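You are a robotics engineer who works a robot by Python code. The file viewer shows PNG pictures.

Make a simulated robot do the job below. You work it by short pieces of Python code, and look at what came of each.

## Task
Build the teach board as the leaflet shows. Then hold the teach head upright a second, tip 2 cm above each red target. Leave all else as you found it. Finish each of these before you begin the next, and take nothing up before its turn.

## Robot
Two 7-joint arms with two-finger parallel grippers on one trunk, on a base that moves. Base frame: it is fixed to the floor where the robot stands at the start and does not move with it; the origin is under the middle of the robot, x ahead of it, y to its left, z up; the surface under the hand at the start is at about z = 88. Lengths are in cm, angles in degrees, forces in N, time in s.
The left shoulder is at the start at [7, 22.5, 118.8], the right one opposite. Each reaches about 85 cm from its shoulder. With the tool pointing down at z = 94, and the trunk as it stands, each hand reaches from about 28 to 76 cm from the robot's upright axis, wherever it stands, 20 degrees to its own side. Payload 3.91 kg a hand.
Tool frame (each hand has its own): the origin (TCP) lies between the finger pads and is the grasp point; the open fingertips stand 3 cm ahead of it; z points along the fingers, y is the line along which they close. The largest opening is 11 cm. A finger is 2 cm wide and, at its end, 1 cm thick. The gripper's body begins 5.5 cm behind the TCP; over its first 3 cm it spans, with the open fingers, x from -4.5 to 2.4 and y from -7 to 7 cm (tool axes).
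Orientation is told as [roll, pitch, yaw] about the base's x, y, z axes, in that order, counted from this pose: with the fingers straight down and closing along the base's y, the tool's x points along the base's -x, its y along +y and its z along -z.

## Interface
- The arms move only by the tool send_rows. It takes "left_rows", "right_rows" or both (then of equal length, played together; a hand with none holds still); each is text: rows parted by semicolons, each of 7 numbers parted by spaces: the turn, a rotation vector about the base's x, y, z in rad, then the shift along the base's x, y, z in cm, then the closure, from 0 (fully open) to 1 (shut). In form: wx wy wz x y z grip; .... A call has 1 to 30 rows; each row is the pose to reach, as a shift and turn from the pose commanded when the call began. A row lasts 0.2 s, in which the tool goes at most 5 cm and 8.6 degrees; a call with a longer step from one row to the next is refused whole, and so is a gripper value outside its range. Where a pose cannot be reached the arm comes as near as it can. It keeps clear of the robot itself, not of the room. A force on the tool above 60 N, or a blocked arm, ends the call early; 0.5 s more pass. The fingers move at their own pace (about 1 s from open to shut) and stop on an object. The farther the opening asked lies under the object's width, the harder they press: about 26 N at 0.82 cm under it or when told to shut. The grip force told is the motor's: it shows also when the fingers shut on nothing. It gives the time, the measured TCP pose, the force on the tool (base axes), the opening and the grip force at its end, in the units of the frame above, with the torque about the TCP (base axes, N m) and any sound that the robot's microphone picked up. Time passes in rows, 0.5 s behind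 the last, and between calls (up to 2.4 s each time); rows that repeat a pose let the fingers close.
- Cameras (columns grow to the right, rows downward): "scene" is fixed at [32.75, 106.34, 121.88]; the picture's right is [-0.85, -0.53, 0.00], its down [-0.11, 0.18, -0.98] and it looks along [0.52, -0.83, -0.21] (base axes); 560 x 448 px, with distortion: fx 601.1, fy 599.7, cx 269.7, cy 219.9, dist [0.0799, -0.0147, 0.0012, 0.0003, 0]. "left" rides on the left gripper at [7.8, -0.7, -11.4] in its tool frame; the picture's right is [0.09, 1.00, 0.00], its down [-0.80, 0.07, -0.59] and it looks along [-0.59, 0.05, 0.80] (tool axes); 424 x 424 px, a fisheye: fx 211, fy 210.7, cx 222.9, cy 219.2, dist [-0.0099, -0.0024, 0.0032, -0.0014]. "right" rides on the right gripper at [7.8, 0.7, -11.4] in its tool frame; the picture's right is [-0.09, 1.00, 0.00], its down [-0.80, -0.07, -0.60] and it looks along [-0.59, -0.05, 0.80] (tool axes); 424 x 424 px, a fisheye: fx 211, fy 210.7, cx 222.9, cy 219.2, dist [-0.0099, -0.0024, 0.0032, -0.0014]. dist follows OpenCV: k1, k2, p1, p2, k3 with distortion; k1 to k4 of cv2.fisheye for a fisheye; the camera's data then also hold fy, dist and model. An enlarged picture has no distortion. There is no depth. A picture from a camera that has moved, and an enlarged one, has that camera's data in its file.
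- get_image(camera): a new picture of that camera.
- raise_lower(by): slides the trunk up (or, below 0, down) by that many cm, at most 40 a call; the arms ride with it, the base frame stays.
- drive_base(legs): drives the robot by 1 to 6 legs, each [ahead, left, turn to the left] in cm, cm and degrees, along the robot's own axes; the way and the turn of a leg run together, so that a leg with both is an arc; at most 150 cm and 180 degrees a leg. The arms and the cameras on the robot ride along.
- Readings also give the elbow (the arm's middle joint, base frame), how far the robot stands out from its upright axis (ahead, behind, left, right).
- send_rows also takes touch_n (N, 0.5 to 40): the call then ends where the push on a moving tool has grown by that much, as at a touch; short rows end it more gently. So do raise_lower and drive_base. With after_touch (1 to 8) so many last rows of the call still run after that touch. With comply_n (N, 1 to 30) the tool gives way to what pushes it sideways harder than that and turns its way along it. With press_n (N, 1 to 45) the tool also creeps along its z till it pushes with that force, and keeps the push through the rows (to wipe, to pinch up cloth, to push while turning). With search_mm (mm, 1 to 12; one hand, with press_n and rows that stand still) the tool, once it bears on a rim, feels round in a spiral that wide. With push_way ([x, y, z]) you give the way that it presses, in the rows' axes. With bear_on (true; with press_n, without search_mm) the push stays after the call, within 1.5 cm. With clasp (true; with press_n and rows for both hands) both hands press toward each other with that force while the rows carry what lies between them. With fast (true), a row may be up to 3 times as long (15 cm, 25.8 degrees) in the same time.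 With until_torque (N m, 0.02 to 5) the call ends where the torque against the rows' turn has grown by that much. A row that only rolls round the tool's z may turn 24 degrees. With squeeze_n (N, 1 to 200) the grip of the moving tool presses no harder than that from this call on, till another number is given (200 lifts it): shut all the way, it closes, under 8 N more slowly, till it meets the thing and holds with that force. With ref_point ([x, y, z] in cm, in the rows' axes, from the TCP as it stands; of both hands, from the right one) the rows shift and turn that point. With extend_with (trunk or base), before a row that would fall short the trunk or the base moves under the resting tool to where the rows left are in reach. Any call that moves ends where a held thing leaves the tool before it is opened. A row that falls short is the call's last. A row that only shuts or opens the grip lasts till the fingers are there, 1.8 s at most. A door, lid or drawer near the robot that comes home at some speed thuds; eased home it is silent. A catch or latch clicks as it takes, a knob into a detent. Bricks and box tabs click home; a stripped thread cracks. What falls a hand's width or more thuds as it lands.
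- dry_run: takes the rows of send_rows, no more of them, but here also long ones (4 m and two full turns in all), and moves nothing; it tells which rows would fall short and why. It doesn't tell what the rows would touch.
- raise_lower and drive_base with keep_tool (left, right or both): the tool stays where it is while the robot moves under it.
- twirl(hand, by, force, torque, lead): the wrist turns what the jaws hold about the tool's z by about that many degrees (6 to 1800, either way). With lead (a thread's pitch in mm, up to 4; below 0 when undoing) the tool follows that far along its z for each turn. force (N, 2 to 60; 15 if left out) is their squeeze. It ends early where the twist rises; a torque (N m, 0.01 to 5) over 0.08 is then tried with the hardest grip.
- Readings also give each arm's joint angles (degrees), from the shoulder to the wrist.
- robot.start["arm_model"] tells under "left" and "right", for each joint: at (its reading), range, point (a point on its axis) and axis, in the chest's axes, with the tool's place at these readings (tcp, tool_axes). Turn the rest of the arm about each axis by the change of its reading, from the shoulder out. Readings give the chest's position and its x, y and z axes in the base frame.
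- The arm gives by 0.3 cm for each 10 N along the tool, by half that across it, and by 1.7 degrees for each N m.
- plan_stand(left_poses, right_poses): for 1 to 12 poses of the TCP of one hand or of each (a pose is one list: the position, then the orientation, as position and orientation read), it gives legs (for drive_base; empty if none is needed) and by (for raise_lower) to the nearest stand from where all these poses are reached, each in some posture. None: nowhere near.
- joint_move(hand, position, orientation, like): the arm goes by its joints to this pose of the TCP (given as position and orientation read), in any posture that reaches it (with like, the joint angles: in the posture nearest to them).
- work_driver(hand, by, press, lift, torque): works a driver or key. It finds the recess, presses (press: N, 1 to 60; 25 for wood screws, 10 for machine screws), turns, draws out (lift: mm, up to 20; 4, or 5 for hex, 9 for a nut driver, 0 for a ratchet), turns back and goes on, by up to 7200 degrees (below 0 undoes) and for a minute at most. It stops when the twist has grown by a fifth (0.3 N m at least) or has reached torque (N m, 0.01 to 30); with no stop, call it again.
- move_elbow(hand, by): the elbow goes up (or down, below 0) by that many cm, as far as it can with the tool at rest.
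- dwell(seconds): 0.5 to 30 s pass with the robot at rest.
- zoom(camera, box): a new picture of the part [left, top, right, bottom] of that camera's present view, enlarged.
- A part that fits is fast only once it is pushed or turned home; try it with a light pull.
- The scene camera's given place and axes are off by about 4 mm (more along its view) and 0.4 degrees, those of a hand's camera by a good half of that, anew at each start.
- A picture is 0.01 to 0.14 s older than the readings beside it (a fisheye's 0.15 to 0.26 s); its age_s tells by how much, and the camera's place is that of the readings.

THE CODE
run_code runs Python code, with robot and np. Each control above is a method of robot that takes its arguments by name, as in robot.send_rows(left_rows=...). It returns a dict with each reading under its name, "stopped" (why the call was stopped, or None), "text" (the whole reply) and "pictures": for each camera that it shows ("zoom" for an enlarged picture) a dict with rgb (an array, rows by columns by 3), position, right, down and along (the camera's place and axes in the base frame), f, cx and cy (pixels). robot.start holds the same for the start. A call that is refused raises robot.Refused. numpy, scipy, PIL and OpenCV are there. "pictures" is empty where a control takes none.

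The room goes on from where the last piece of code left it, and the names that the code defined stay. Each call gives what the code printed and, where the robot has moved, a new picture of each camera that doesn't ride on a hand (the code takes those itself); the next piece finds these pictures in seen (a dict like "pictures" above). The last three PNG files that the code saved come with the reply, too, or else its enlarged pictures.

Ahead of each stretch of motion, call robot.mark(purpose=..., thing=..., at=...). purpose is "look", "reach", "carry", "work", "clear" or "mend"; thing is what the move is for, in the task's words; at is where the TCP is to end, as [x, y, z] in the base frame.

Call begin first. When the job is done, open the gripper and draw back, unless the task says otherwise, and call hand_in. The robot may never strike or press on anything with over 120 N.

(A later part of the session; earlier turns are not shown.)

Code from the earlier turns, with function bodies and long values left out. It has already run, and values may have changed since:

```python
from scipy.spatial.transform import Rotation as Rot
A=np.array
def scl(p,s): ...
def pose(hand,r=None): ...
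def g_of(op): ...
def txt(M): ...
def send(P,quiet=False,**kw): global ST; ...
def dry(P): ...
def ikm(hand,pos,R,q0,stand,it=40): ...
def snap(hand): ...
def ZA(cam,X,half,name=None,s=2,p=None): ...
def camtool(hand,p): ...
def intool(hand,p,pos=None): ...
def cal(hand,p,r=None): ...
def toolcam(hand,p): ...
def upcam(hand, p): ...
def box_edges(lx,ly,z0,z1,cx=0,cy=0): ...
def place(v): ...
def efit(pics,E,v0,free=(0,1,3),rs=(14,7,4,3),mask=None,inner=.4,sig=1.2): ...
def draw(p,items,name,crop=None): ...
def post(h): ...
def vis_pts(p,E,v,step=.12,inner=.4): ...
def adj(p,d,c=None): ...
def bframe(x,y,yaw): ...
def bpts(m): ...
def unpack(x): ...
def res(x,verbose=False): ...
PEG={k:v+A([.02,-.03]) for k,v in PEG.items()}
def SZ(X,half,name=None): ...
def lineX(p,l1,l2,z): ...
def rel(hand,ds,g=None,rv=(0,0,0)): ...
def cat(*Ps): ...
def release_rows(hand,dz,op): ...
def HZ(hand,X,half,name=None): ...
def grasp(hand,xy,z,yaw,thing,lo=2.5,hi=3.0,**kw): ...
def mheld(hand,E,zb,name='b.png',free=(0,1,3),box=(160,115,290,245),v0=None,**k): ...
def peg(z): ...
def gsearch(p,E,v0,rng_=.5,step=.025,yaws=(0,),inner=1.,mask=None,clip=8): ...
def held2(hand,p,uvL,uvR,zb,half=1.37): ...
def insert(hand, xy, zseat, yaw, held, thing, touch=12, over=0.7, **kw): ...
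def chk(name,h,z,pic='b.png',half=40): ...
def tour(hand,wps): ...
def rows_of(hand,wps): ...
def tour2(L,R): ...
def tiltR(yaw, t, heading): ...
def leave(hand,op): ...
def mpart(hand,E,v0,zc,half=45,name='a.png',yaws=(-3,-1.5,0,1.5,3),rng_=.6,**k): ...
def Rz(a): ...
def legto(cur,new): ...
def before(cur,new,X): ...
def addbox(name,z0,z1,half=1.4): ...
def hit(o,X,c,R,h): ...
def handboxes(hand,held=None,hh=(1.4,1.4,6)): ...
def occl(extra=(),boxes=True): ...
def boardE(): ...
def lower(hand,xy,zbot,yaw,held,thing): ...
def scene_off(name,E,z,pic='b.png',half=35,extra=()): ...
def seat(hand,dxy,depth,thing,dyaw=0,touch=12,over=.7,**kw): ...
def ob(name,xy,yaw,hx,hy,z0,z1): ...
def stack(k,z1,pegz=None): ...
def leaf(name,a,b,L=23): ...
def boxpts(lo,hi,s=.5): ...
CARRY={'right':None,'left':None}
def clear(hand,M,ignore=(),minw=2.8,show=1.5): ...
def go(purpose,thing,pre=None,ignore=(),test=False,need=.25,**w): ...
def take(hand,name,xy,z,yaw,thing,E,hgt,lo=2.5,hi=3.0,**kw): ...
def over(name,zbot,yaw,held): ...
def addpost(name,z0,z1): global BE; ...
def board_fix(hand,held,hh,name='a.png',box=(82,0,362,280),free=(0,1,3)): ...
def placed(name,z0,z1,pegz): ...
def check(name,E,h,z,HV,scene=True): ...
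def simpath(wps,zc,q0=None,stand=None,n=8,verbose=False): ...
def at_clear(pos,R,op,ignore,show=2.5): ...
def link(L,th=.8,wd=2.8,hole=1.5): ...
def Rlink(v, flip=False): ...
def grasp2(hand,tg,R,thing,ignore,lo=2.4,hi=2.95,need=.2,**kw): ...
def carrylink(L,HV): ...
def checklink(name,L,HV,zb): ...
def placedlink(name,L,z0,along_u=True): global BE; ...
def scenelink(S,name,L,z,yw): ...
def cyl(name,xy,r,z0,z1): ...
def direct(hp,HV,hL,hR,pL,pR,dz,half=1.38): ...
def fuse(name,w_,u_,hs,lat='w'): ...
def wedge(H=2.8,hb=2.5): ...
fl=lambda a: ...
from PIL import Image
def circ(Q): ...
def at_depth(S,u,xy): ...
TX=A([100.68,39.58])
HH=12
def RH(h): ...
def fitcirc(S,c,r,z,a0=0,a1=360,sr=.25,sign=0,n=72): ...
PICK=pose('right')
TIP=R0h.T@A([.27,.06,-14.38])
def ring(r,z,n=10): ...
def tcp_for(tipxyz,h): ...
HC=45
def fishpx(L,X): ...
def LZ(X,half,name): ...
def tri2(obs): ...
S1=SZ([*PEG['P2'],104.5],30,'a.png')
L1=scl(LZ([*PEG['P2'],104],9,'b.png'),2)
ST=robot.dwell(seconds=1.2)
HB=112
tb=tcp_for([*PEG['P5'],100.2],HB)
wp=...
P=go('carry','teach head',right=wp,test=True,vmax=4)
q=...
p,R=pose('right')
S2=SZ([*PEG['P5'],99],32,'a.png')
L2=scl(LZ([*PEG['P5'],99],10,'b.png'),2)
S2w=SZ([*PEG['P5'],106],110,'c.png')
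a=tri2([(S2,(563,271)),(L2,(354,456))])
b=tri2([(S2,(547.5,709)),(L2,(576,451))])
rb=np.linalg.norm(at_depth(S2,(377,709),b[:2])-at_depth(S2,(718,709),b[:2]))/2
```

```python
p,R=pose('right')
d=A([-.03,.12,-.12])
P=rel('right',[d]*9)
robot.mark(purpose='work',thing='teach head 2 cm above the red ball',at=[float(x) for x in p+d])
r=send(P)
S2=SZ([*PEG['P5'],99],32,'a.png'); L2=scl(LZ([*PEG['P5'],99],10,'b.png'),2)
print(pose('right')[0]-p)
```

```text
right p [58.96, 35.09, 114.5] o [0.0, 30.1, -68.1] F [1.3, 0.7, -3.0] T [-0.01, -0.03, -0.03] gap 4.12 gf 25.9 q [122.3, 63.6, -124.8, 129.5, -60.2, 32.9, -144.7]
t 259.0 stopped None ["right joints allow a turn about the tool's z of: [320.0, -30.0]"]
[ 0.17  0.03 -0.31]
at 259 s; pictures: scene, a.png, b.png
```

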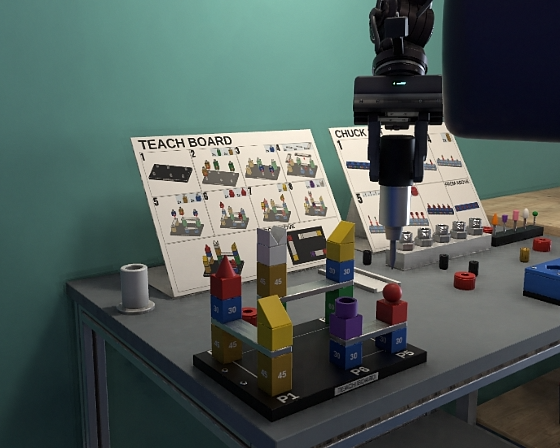

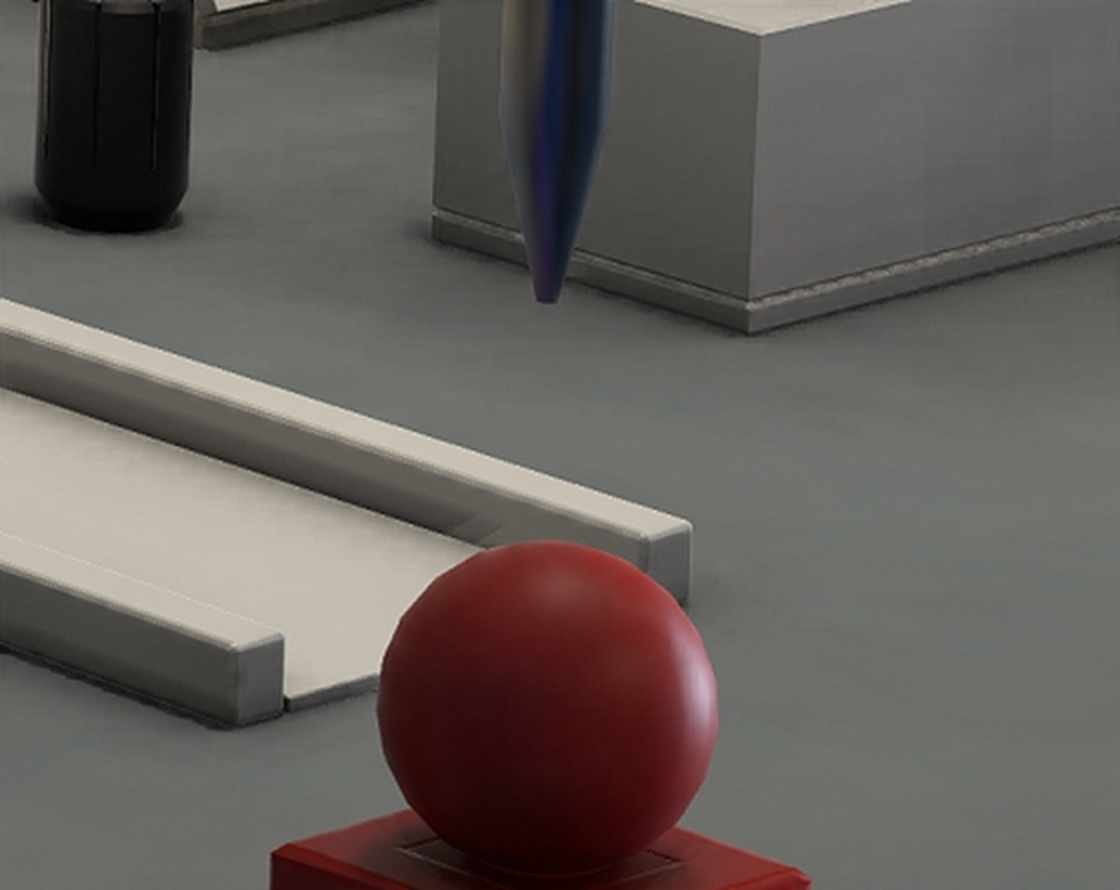

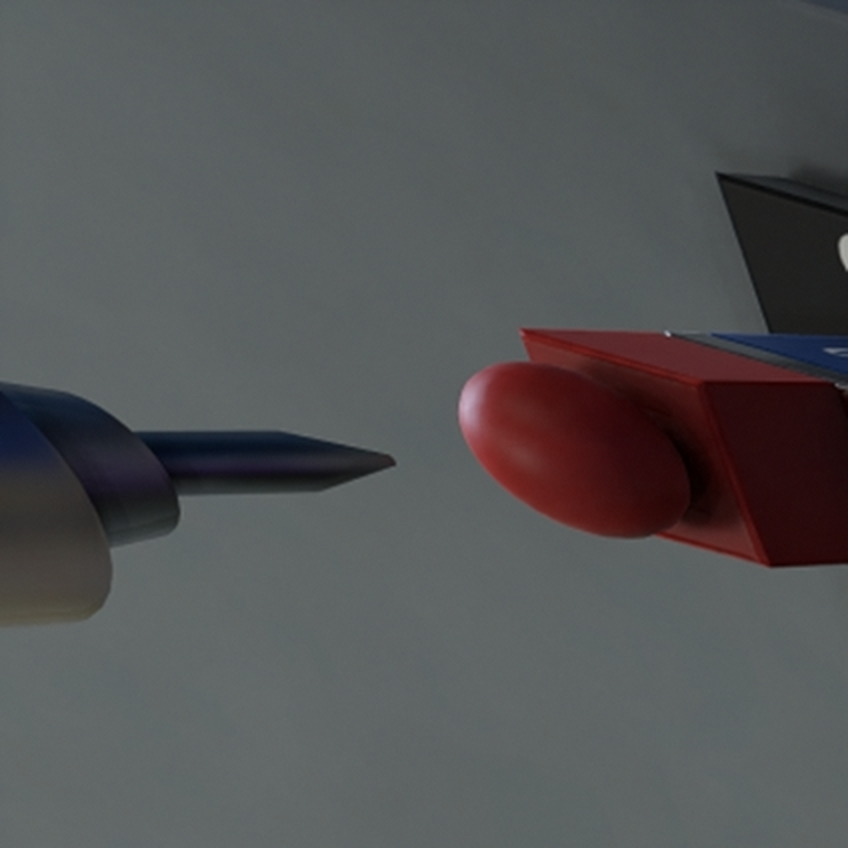

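```python
a=tri2([(S2,(547,302)),(L2,(392,462))]); b=tri2([(S2,(547.5,709)),(L2,(574,450))]); print(a-b-[0,0,rb])
p,R=pose('right')
ts=A([PICK[0][0]+.03,PICK[0][1]+.02,110.4])
wp=[(tcp_for([*(PEG['P5']+[.8,.6]),107.8],HB-10),RH(HB-10),None,4),(tcp_for([74,39,108.3],55),RH(55),None,6),(ts+[-1,0,8.0],RH(HH),None,6),(ts,RH(HH),None)]
P=go('carry','teach head',right=wp,test=True,vmax=4)
q=ST['right_joint angles']
for m in P['right']:
    Rm=Rot.from_rotvec(m[:3]).as_matrix()@R
    q,mm,j=ikm('right',p+m[3:6],Rm,q,(30.08,57.02,-11.4,ST['chest position'][2]),it=15)
    print(np.round(p+m[3:6]+Rm@TIP,1),np.round(q),round(mm),j)
```

```text
[0.13 0.07 1.89]
clearance: {'tstand_0': (1.02, 19.0), 'tstand_1': (1.02, 19.0), 'tstand_2': (1.02, 19.0), 'tstand_3': (1.02, 19.0), 'tstand_4': (1.02, 19.0), 'tstand_5': (1.02, 19.0)}
19 rows every row is in reach
[ 58.9  35.4 100.9] [ 120.   63. -121.  128.  -62.   33. -144.] 16 4
[ 59.2  35.6 103.2] [ 123.   64. -120.  129.  -63.   36. -140.] 15 4
[ 60.1  36.  106.4] [ 127.   65. -118.  130.  -63.   38. -131.] 14 4
[ 61.9  36.4 107.7] [ 128.   64. -117.  128.  -61.   37. -123.] 16 4
[ 64.1  36.9 108. ] [ 127.   63. -115.  127.  -59.   34. -115.] 17 4
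[ 66.3  37.4 108. ] [ 125.   61. -114.  125.  -57.   30. -108.] 19 4
[ 68.5  37.9 108.1] [ 123.   59. -113.  123.  -55.   26. -100.] 21 4
[ 70.9  38.3 108.1] [ 122.   56. -112.  121.  -54.   23.  -93.] 23 4
[ 73.6  38.7 108. ] [ 121.   52. -112.  118.  -53.   19.  -87.] 26 4
[ 76.7  39.  107.8] [ 119.   48. -112.  113.  -52.   15.  -80.] 31 4
[ 80.5  39.1 107.2] [ 117.   42. -112.  107.  -51.   13.  -75.] 33 5
[ 84.3  39.2 106.6] [ 115.   37. -112.   99.  -51.   11.  -71.] 33 5
[ 88.1  39.3 105.9] [ 113.   31. -112.   91.  -51.    9.  -67.] 33 5
[ 92.   39.3 105.3] [ 110.   24. -112.   81.  -51.    9.  -64.] 33 5
[ 95.8  39.4 104.5] [ 107.   17. -113.   70.  -52.    9.  -61.] 32 5
[ 99.   39.5 102.5] [ 103.   10. -112.   57.  -52.    8.  -61.] 32 5
[100.2  39.5  99.1] [  97.    8. -110.   51.  -51.    6.  -64.] 31 2
[100.5  39.5  96.8] [  94.    7. -109.   48.  -51.    4.  -67.] 30 2
[100.6  39.5  96. ] [  92.    7. -108.   47.  -50.    3.  -68.] 30 2
at 259 s; pictures: scene
```

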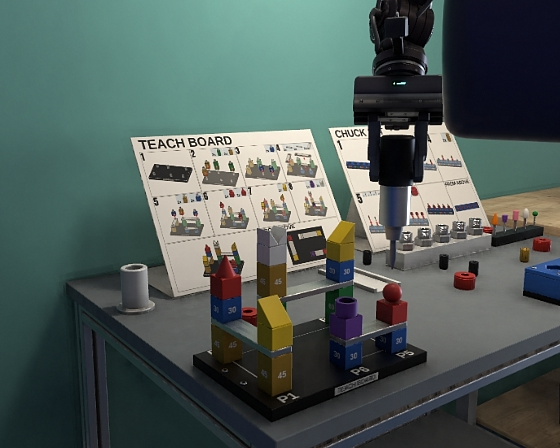

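```python
go('carry','teach head',right=wp,vmax=4)
p,R=pose('right'); print(p+R@TIP, p-PICK[0])
S3=SZ([*TX,96.5],30,'a.png'); L3=scl(LZ([*TX,97],14,'b.png'),2)
```

```text
clearance: {'tstand_0': (1.02, 19.0), 'tstand_1': (1.02, 19.0), 'tstand_2': (1.02, 19.0), 'tstand_3': (1.02, 19.0), 'tstand_4': (1.02, 19.0), 'tstand_5': (1.02, 19.0)}
right p [100.22, 39.48, 110.61] o [0.2, 29.8, -167.7] F [0.0, -0.6, -2.4] T [-0.04, -0.01, -0.01] gap 4.12 gf 26.3 q [97.8, 8.7, -116.3, 54.9, -46.2, 6.3, -59.5]
t 264.0 stopped None ["right joints allow a turn about the tool's z of: [360.0, -130.0]"]
[100.45  39.49  96.23] [-0.06  0.09  7.27]
at 264 s; pictures: scene, a.png, b.png
```

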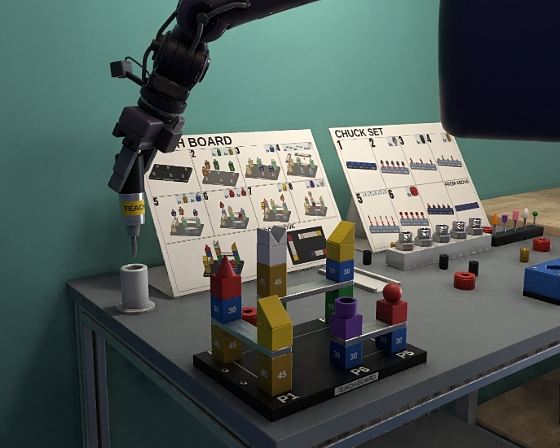

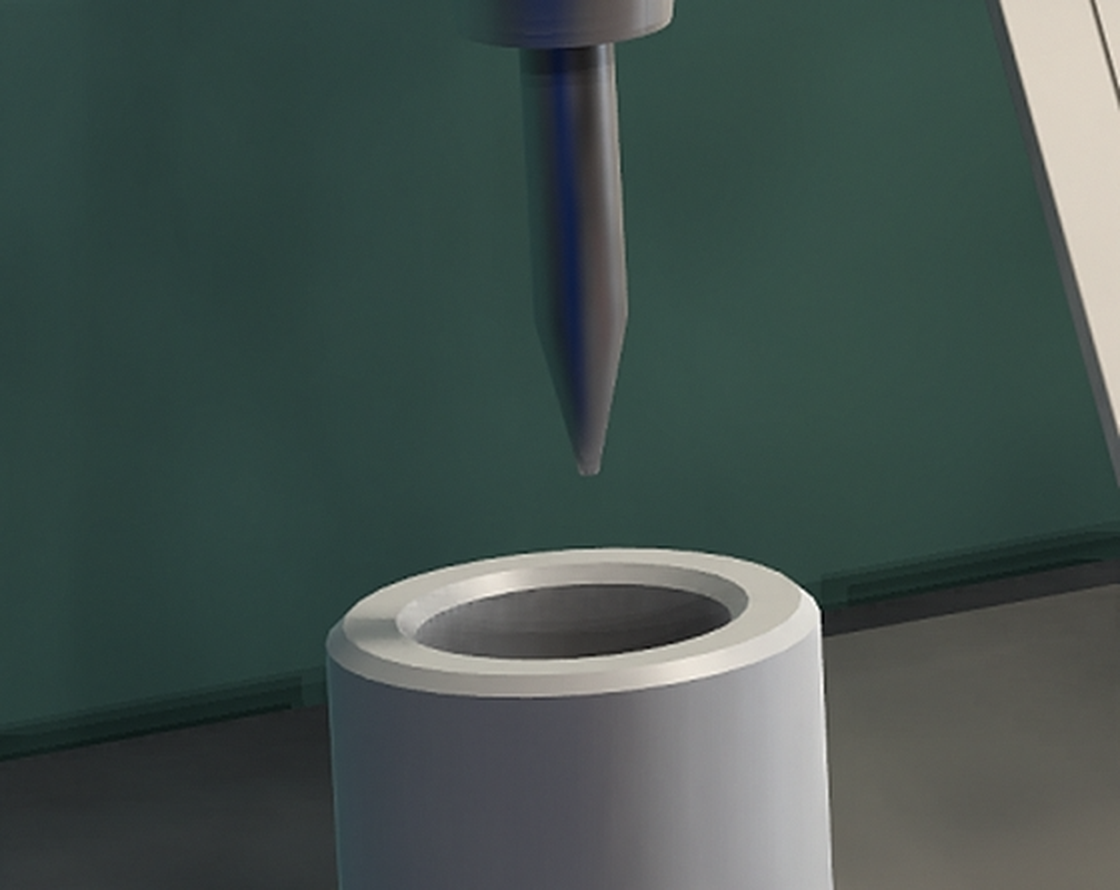

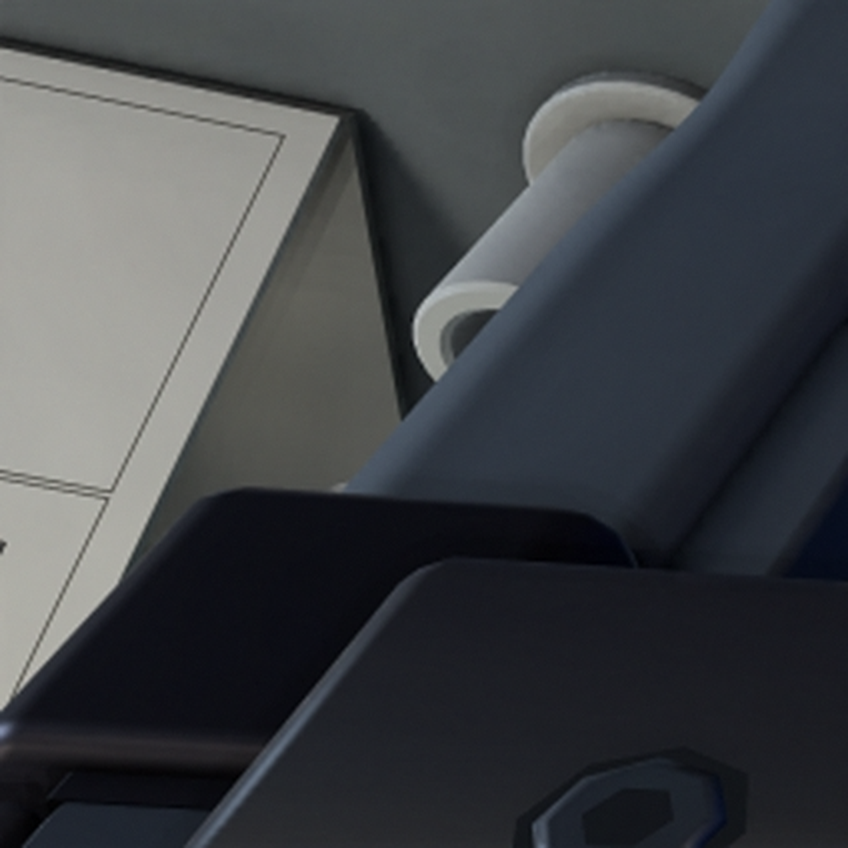

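```python
print(at_depth(S3,(590,474),TX),at_depth(S3,(573,611),TX))
p,R=pose('right'); d=A([.2,.08])
zs=list(np.arange(.4,7.7,.48))+[7.7]
P=rel('right',[(d[0],d[1],-z) for z in zs])
robot.mark(purpose='carry',thing='teach head into its stand',at=[float(x) for x in PICK[0]])
r=send(P,touch_n=6)
print(pose('right')[0]-PICK[0])
T8=SZ([*TX,97],84,'a.png'); T9=SZ([*TX,95],20,'b.png')
```

```text
[100.55  39.45  96.23] [100.69  39.59  95.01]
right p [100.57, 39.64, 103.3] o [0.2, 29.8, -167.7] F [0.5, 0.3, -2.9] T [-0.03, -0.04, -0.03] gap 4.12 gf 26.2 q [89.3, 5.0, -118.6, 46.7, -40.2, 5.3, -61.9]
t 268.0 stopped stopped in row 17 (right hand): the force on the tool changed by as much as was asked; the commanded pose now lies on the row's line, as far along as the tool got ["right joints allow a turn about the tool's z of: [360.0, -130.0]", "stopped in row 17 (right hand): the force on the tool changed by as much as was asked; the commanded pose now lies on the row's line, as far along as the tool got"]
[ 0.29  0.25 -0.04]
at 268 s; pictures: scene, a.png, b.png
```

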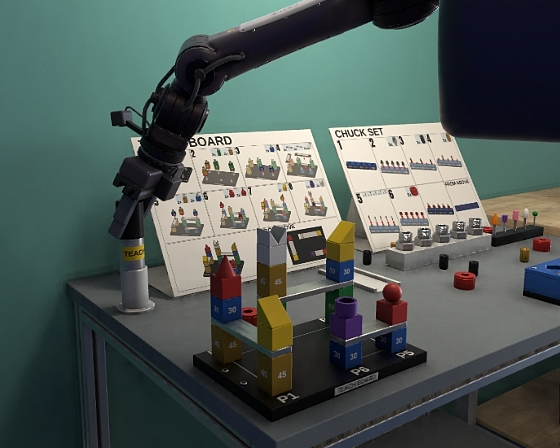

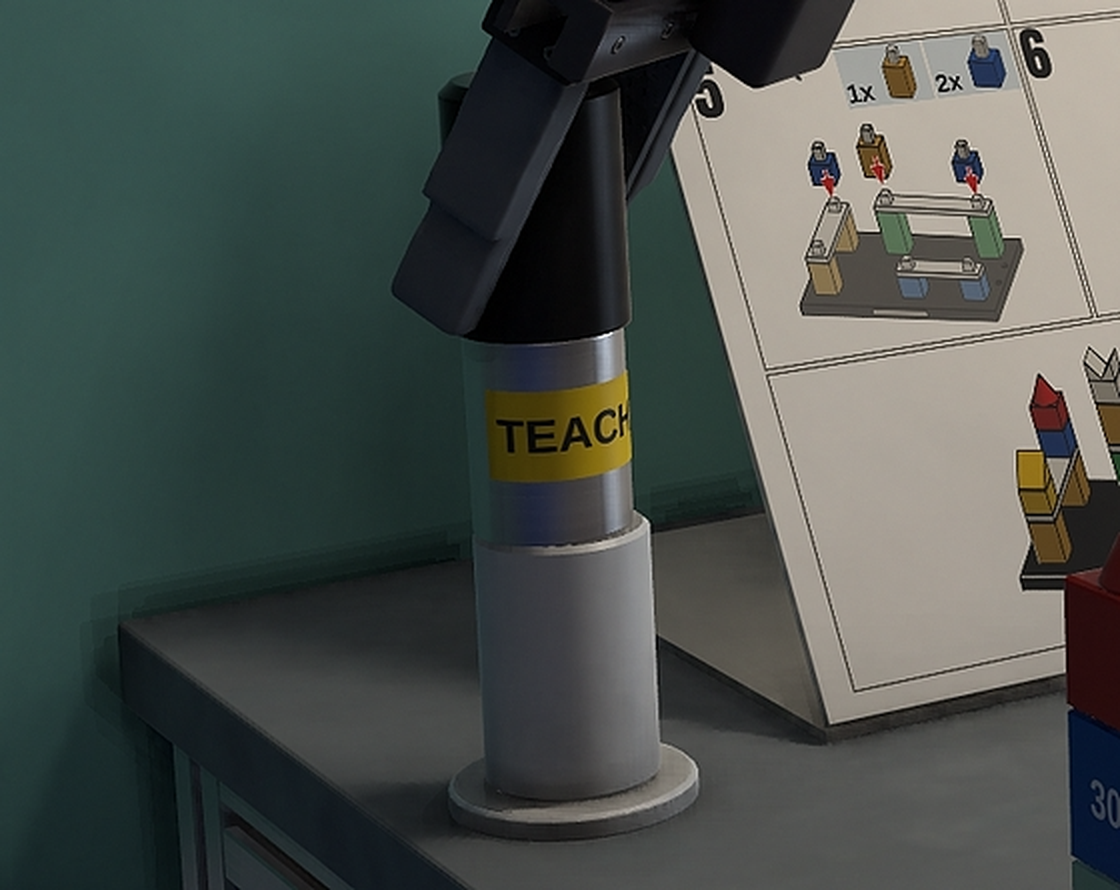

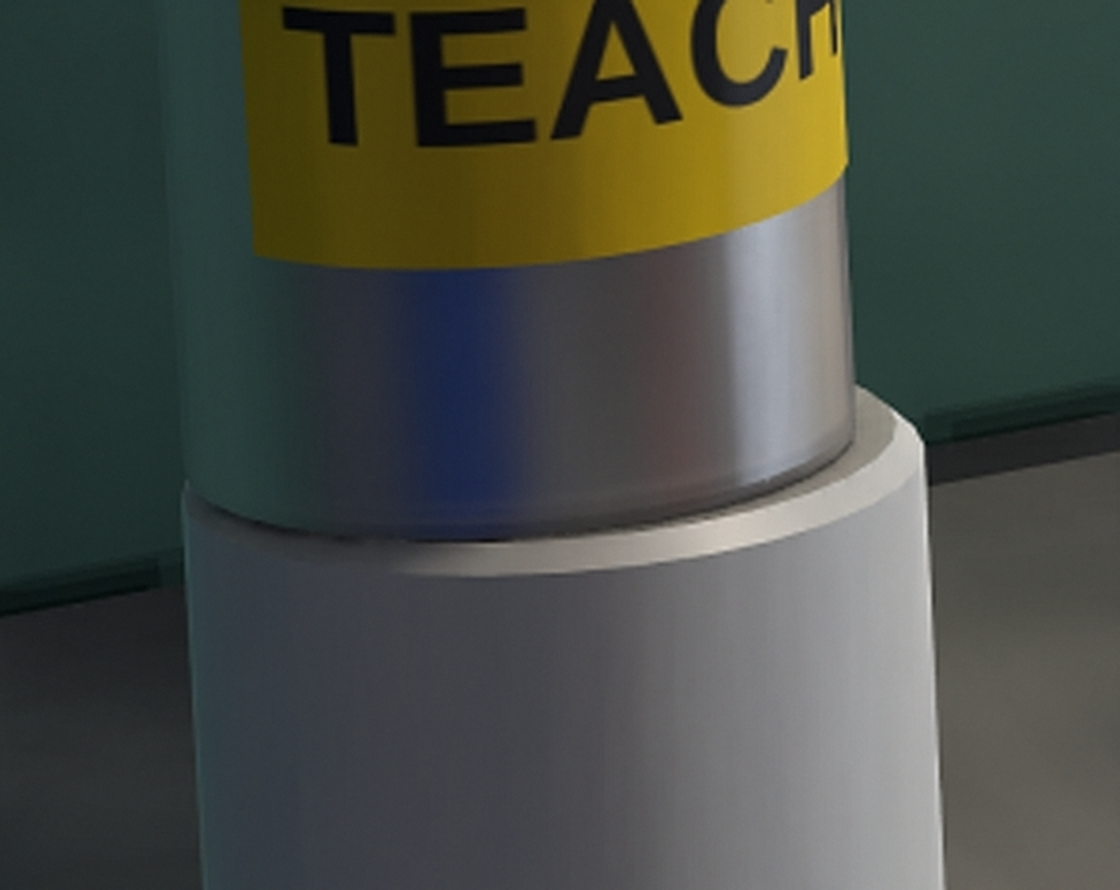

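```python
CARRY['right']=None; cyl('teach',TX+[.1,.15],2.1,95,106)
p,R=pose('right')
pre=leave('right',7.)
wp=[(p-R[:,2]*9,R,None,4),((86,35,119),R,g_of(9.))]
go('clear','teach head',pre=pre,right=wp,ignore=('tstand',),need=-.1)
SF=SZ([78,42.5,96.5],150,'a.png')
S0=robot.start['pictures']['scene']['rgb']; Sn=robot.get_image(camera='scene')['pictures']['scene']['rgb']
Image.fromarray(np.r_[S0,Sn]).resize((840,1344),Image.LANCZOS).save('b.png')
Image.fromarray(robot.get_image(camera='right')['pictures']['right']['rgb']).resize((848,848),Image.LANCZOS).save('c.png')
```

```text
clearance: {'teach_3': (1.28, 2.2), 'teach_4': (1.28, 2.2)}
right p [85.81, 34.87, 118.83] o [0.3, 29.8, -167.8] F [-0.2, -0.3, 0.1] T [0.03, -0.01, -0.01] gap 8.88 gf 0.0 q [112.8, 37.5, -110.8, 100.7, -57.3, -3.1, -49.3]
t 270.9 stopped None ["right joints allow a turn about the tool's z of: [230.0, -140.0]"]
at 271 s; pictures: scene, a.png, b.png, c.png
```

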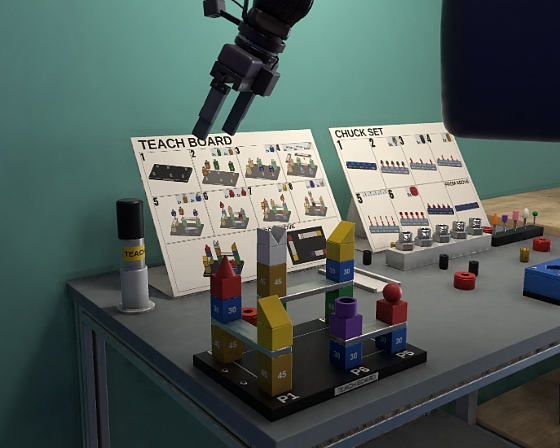

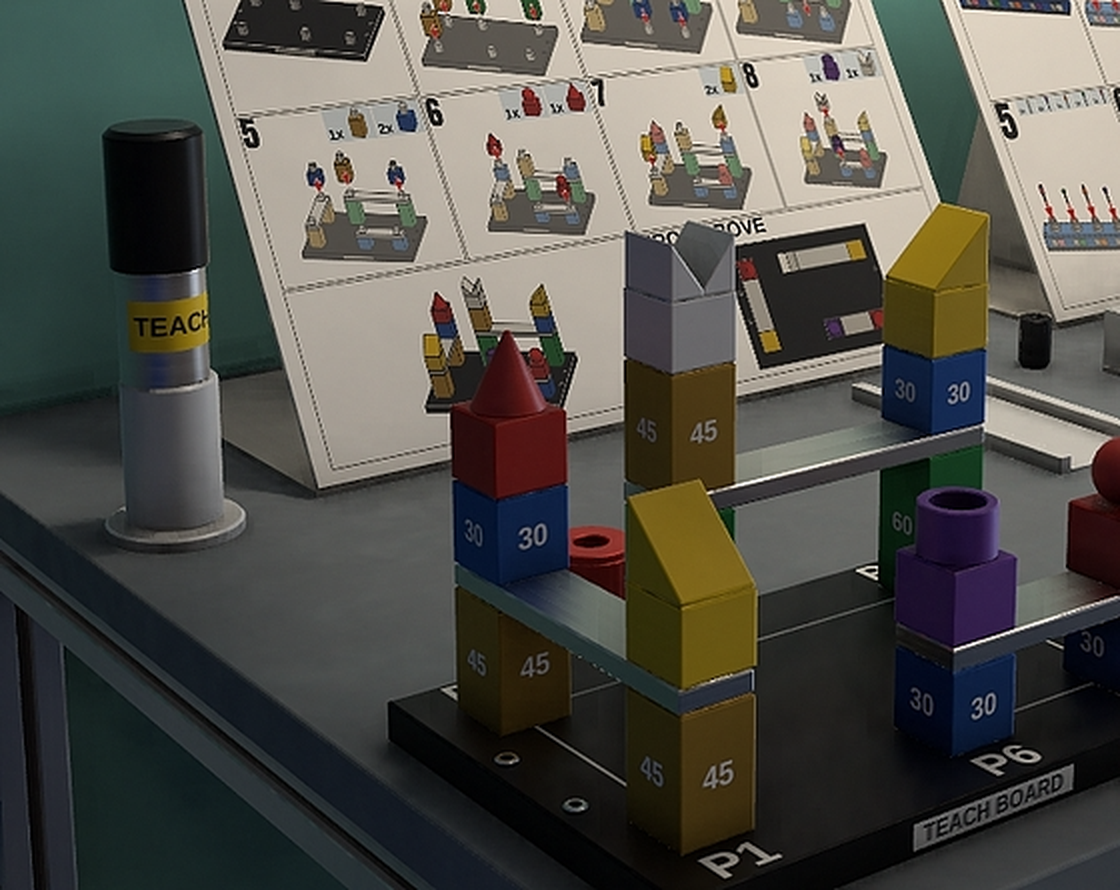

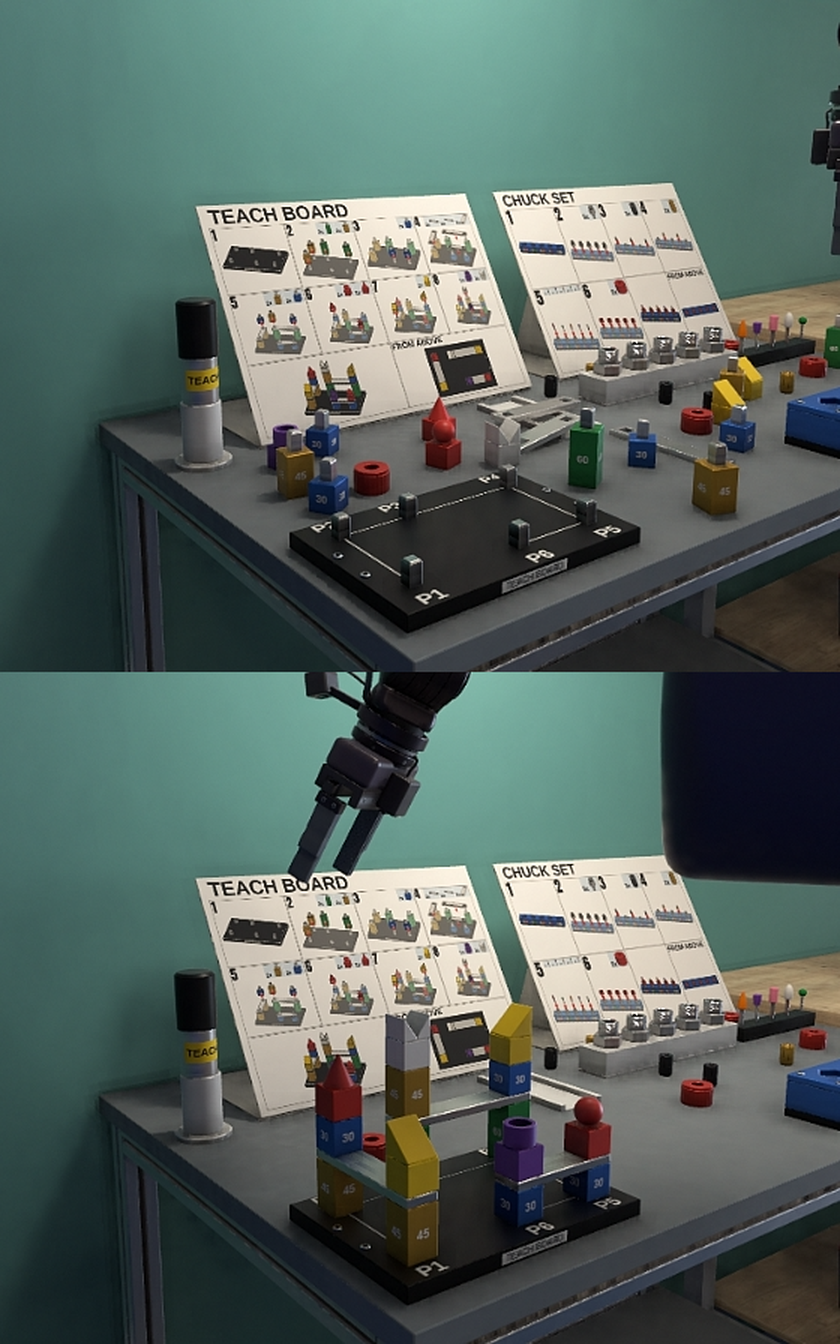

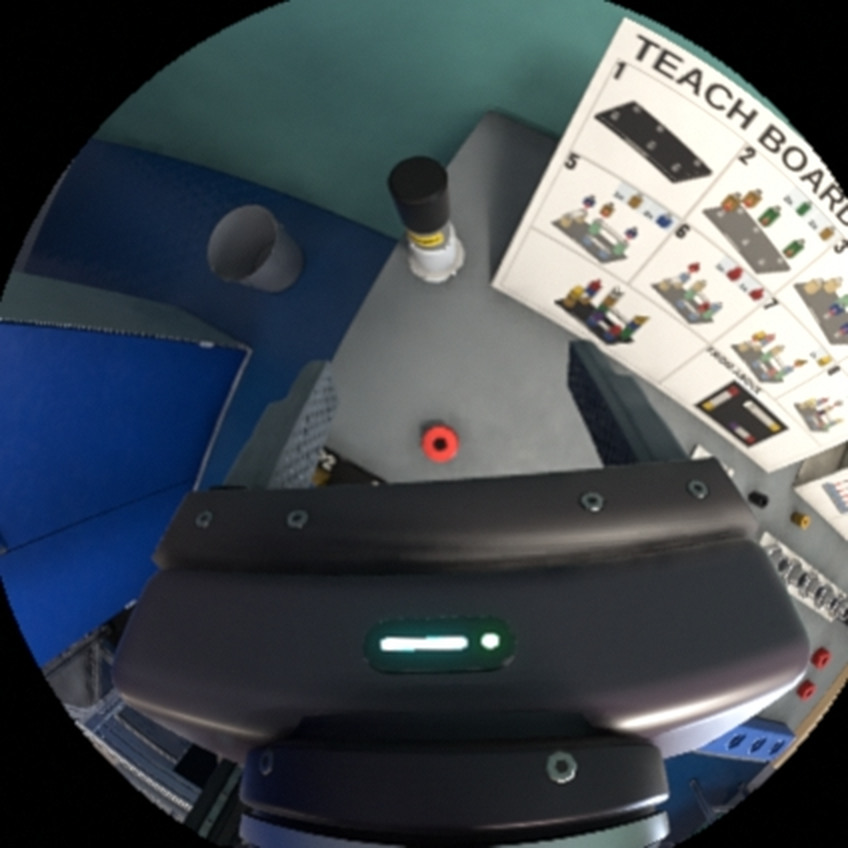

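Request:
hand_in()

```text
Handed in.
```

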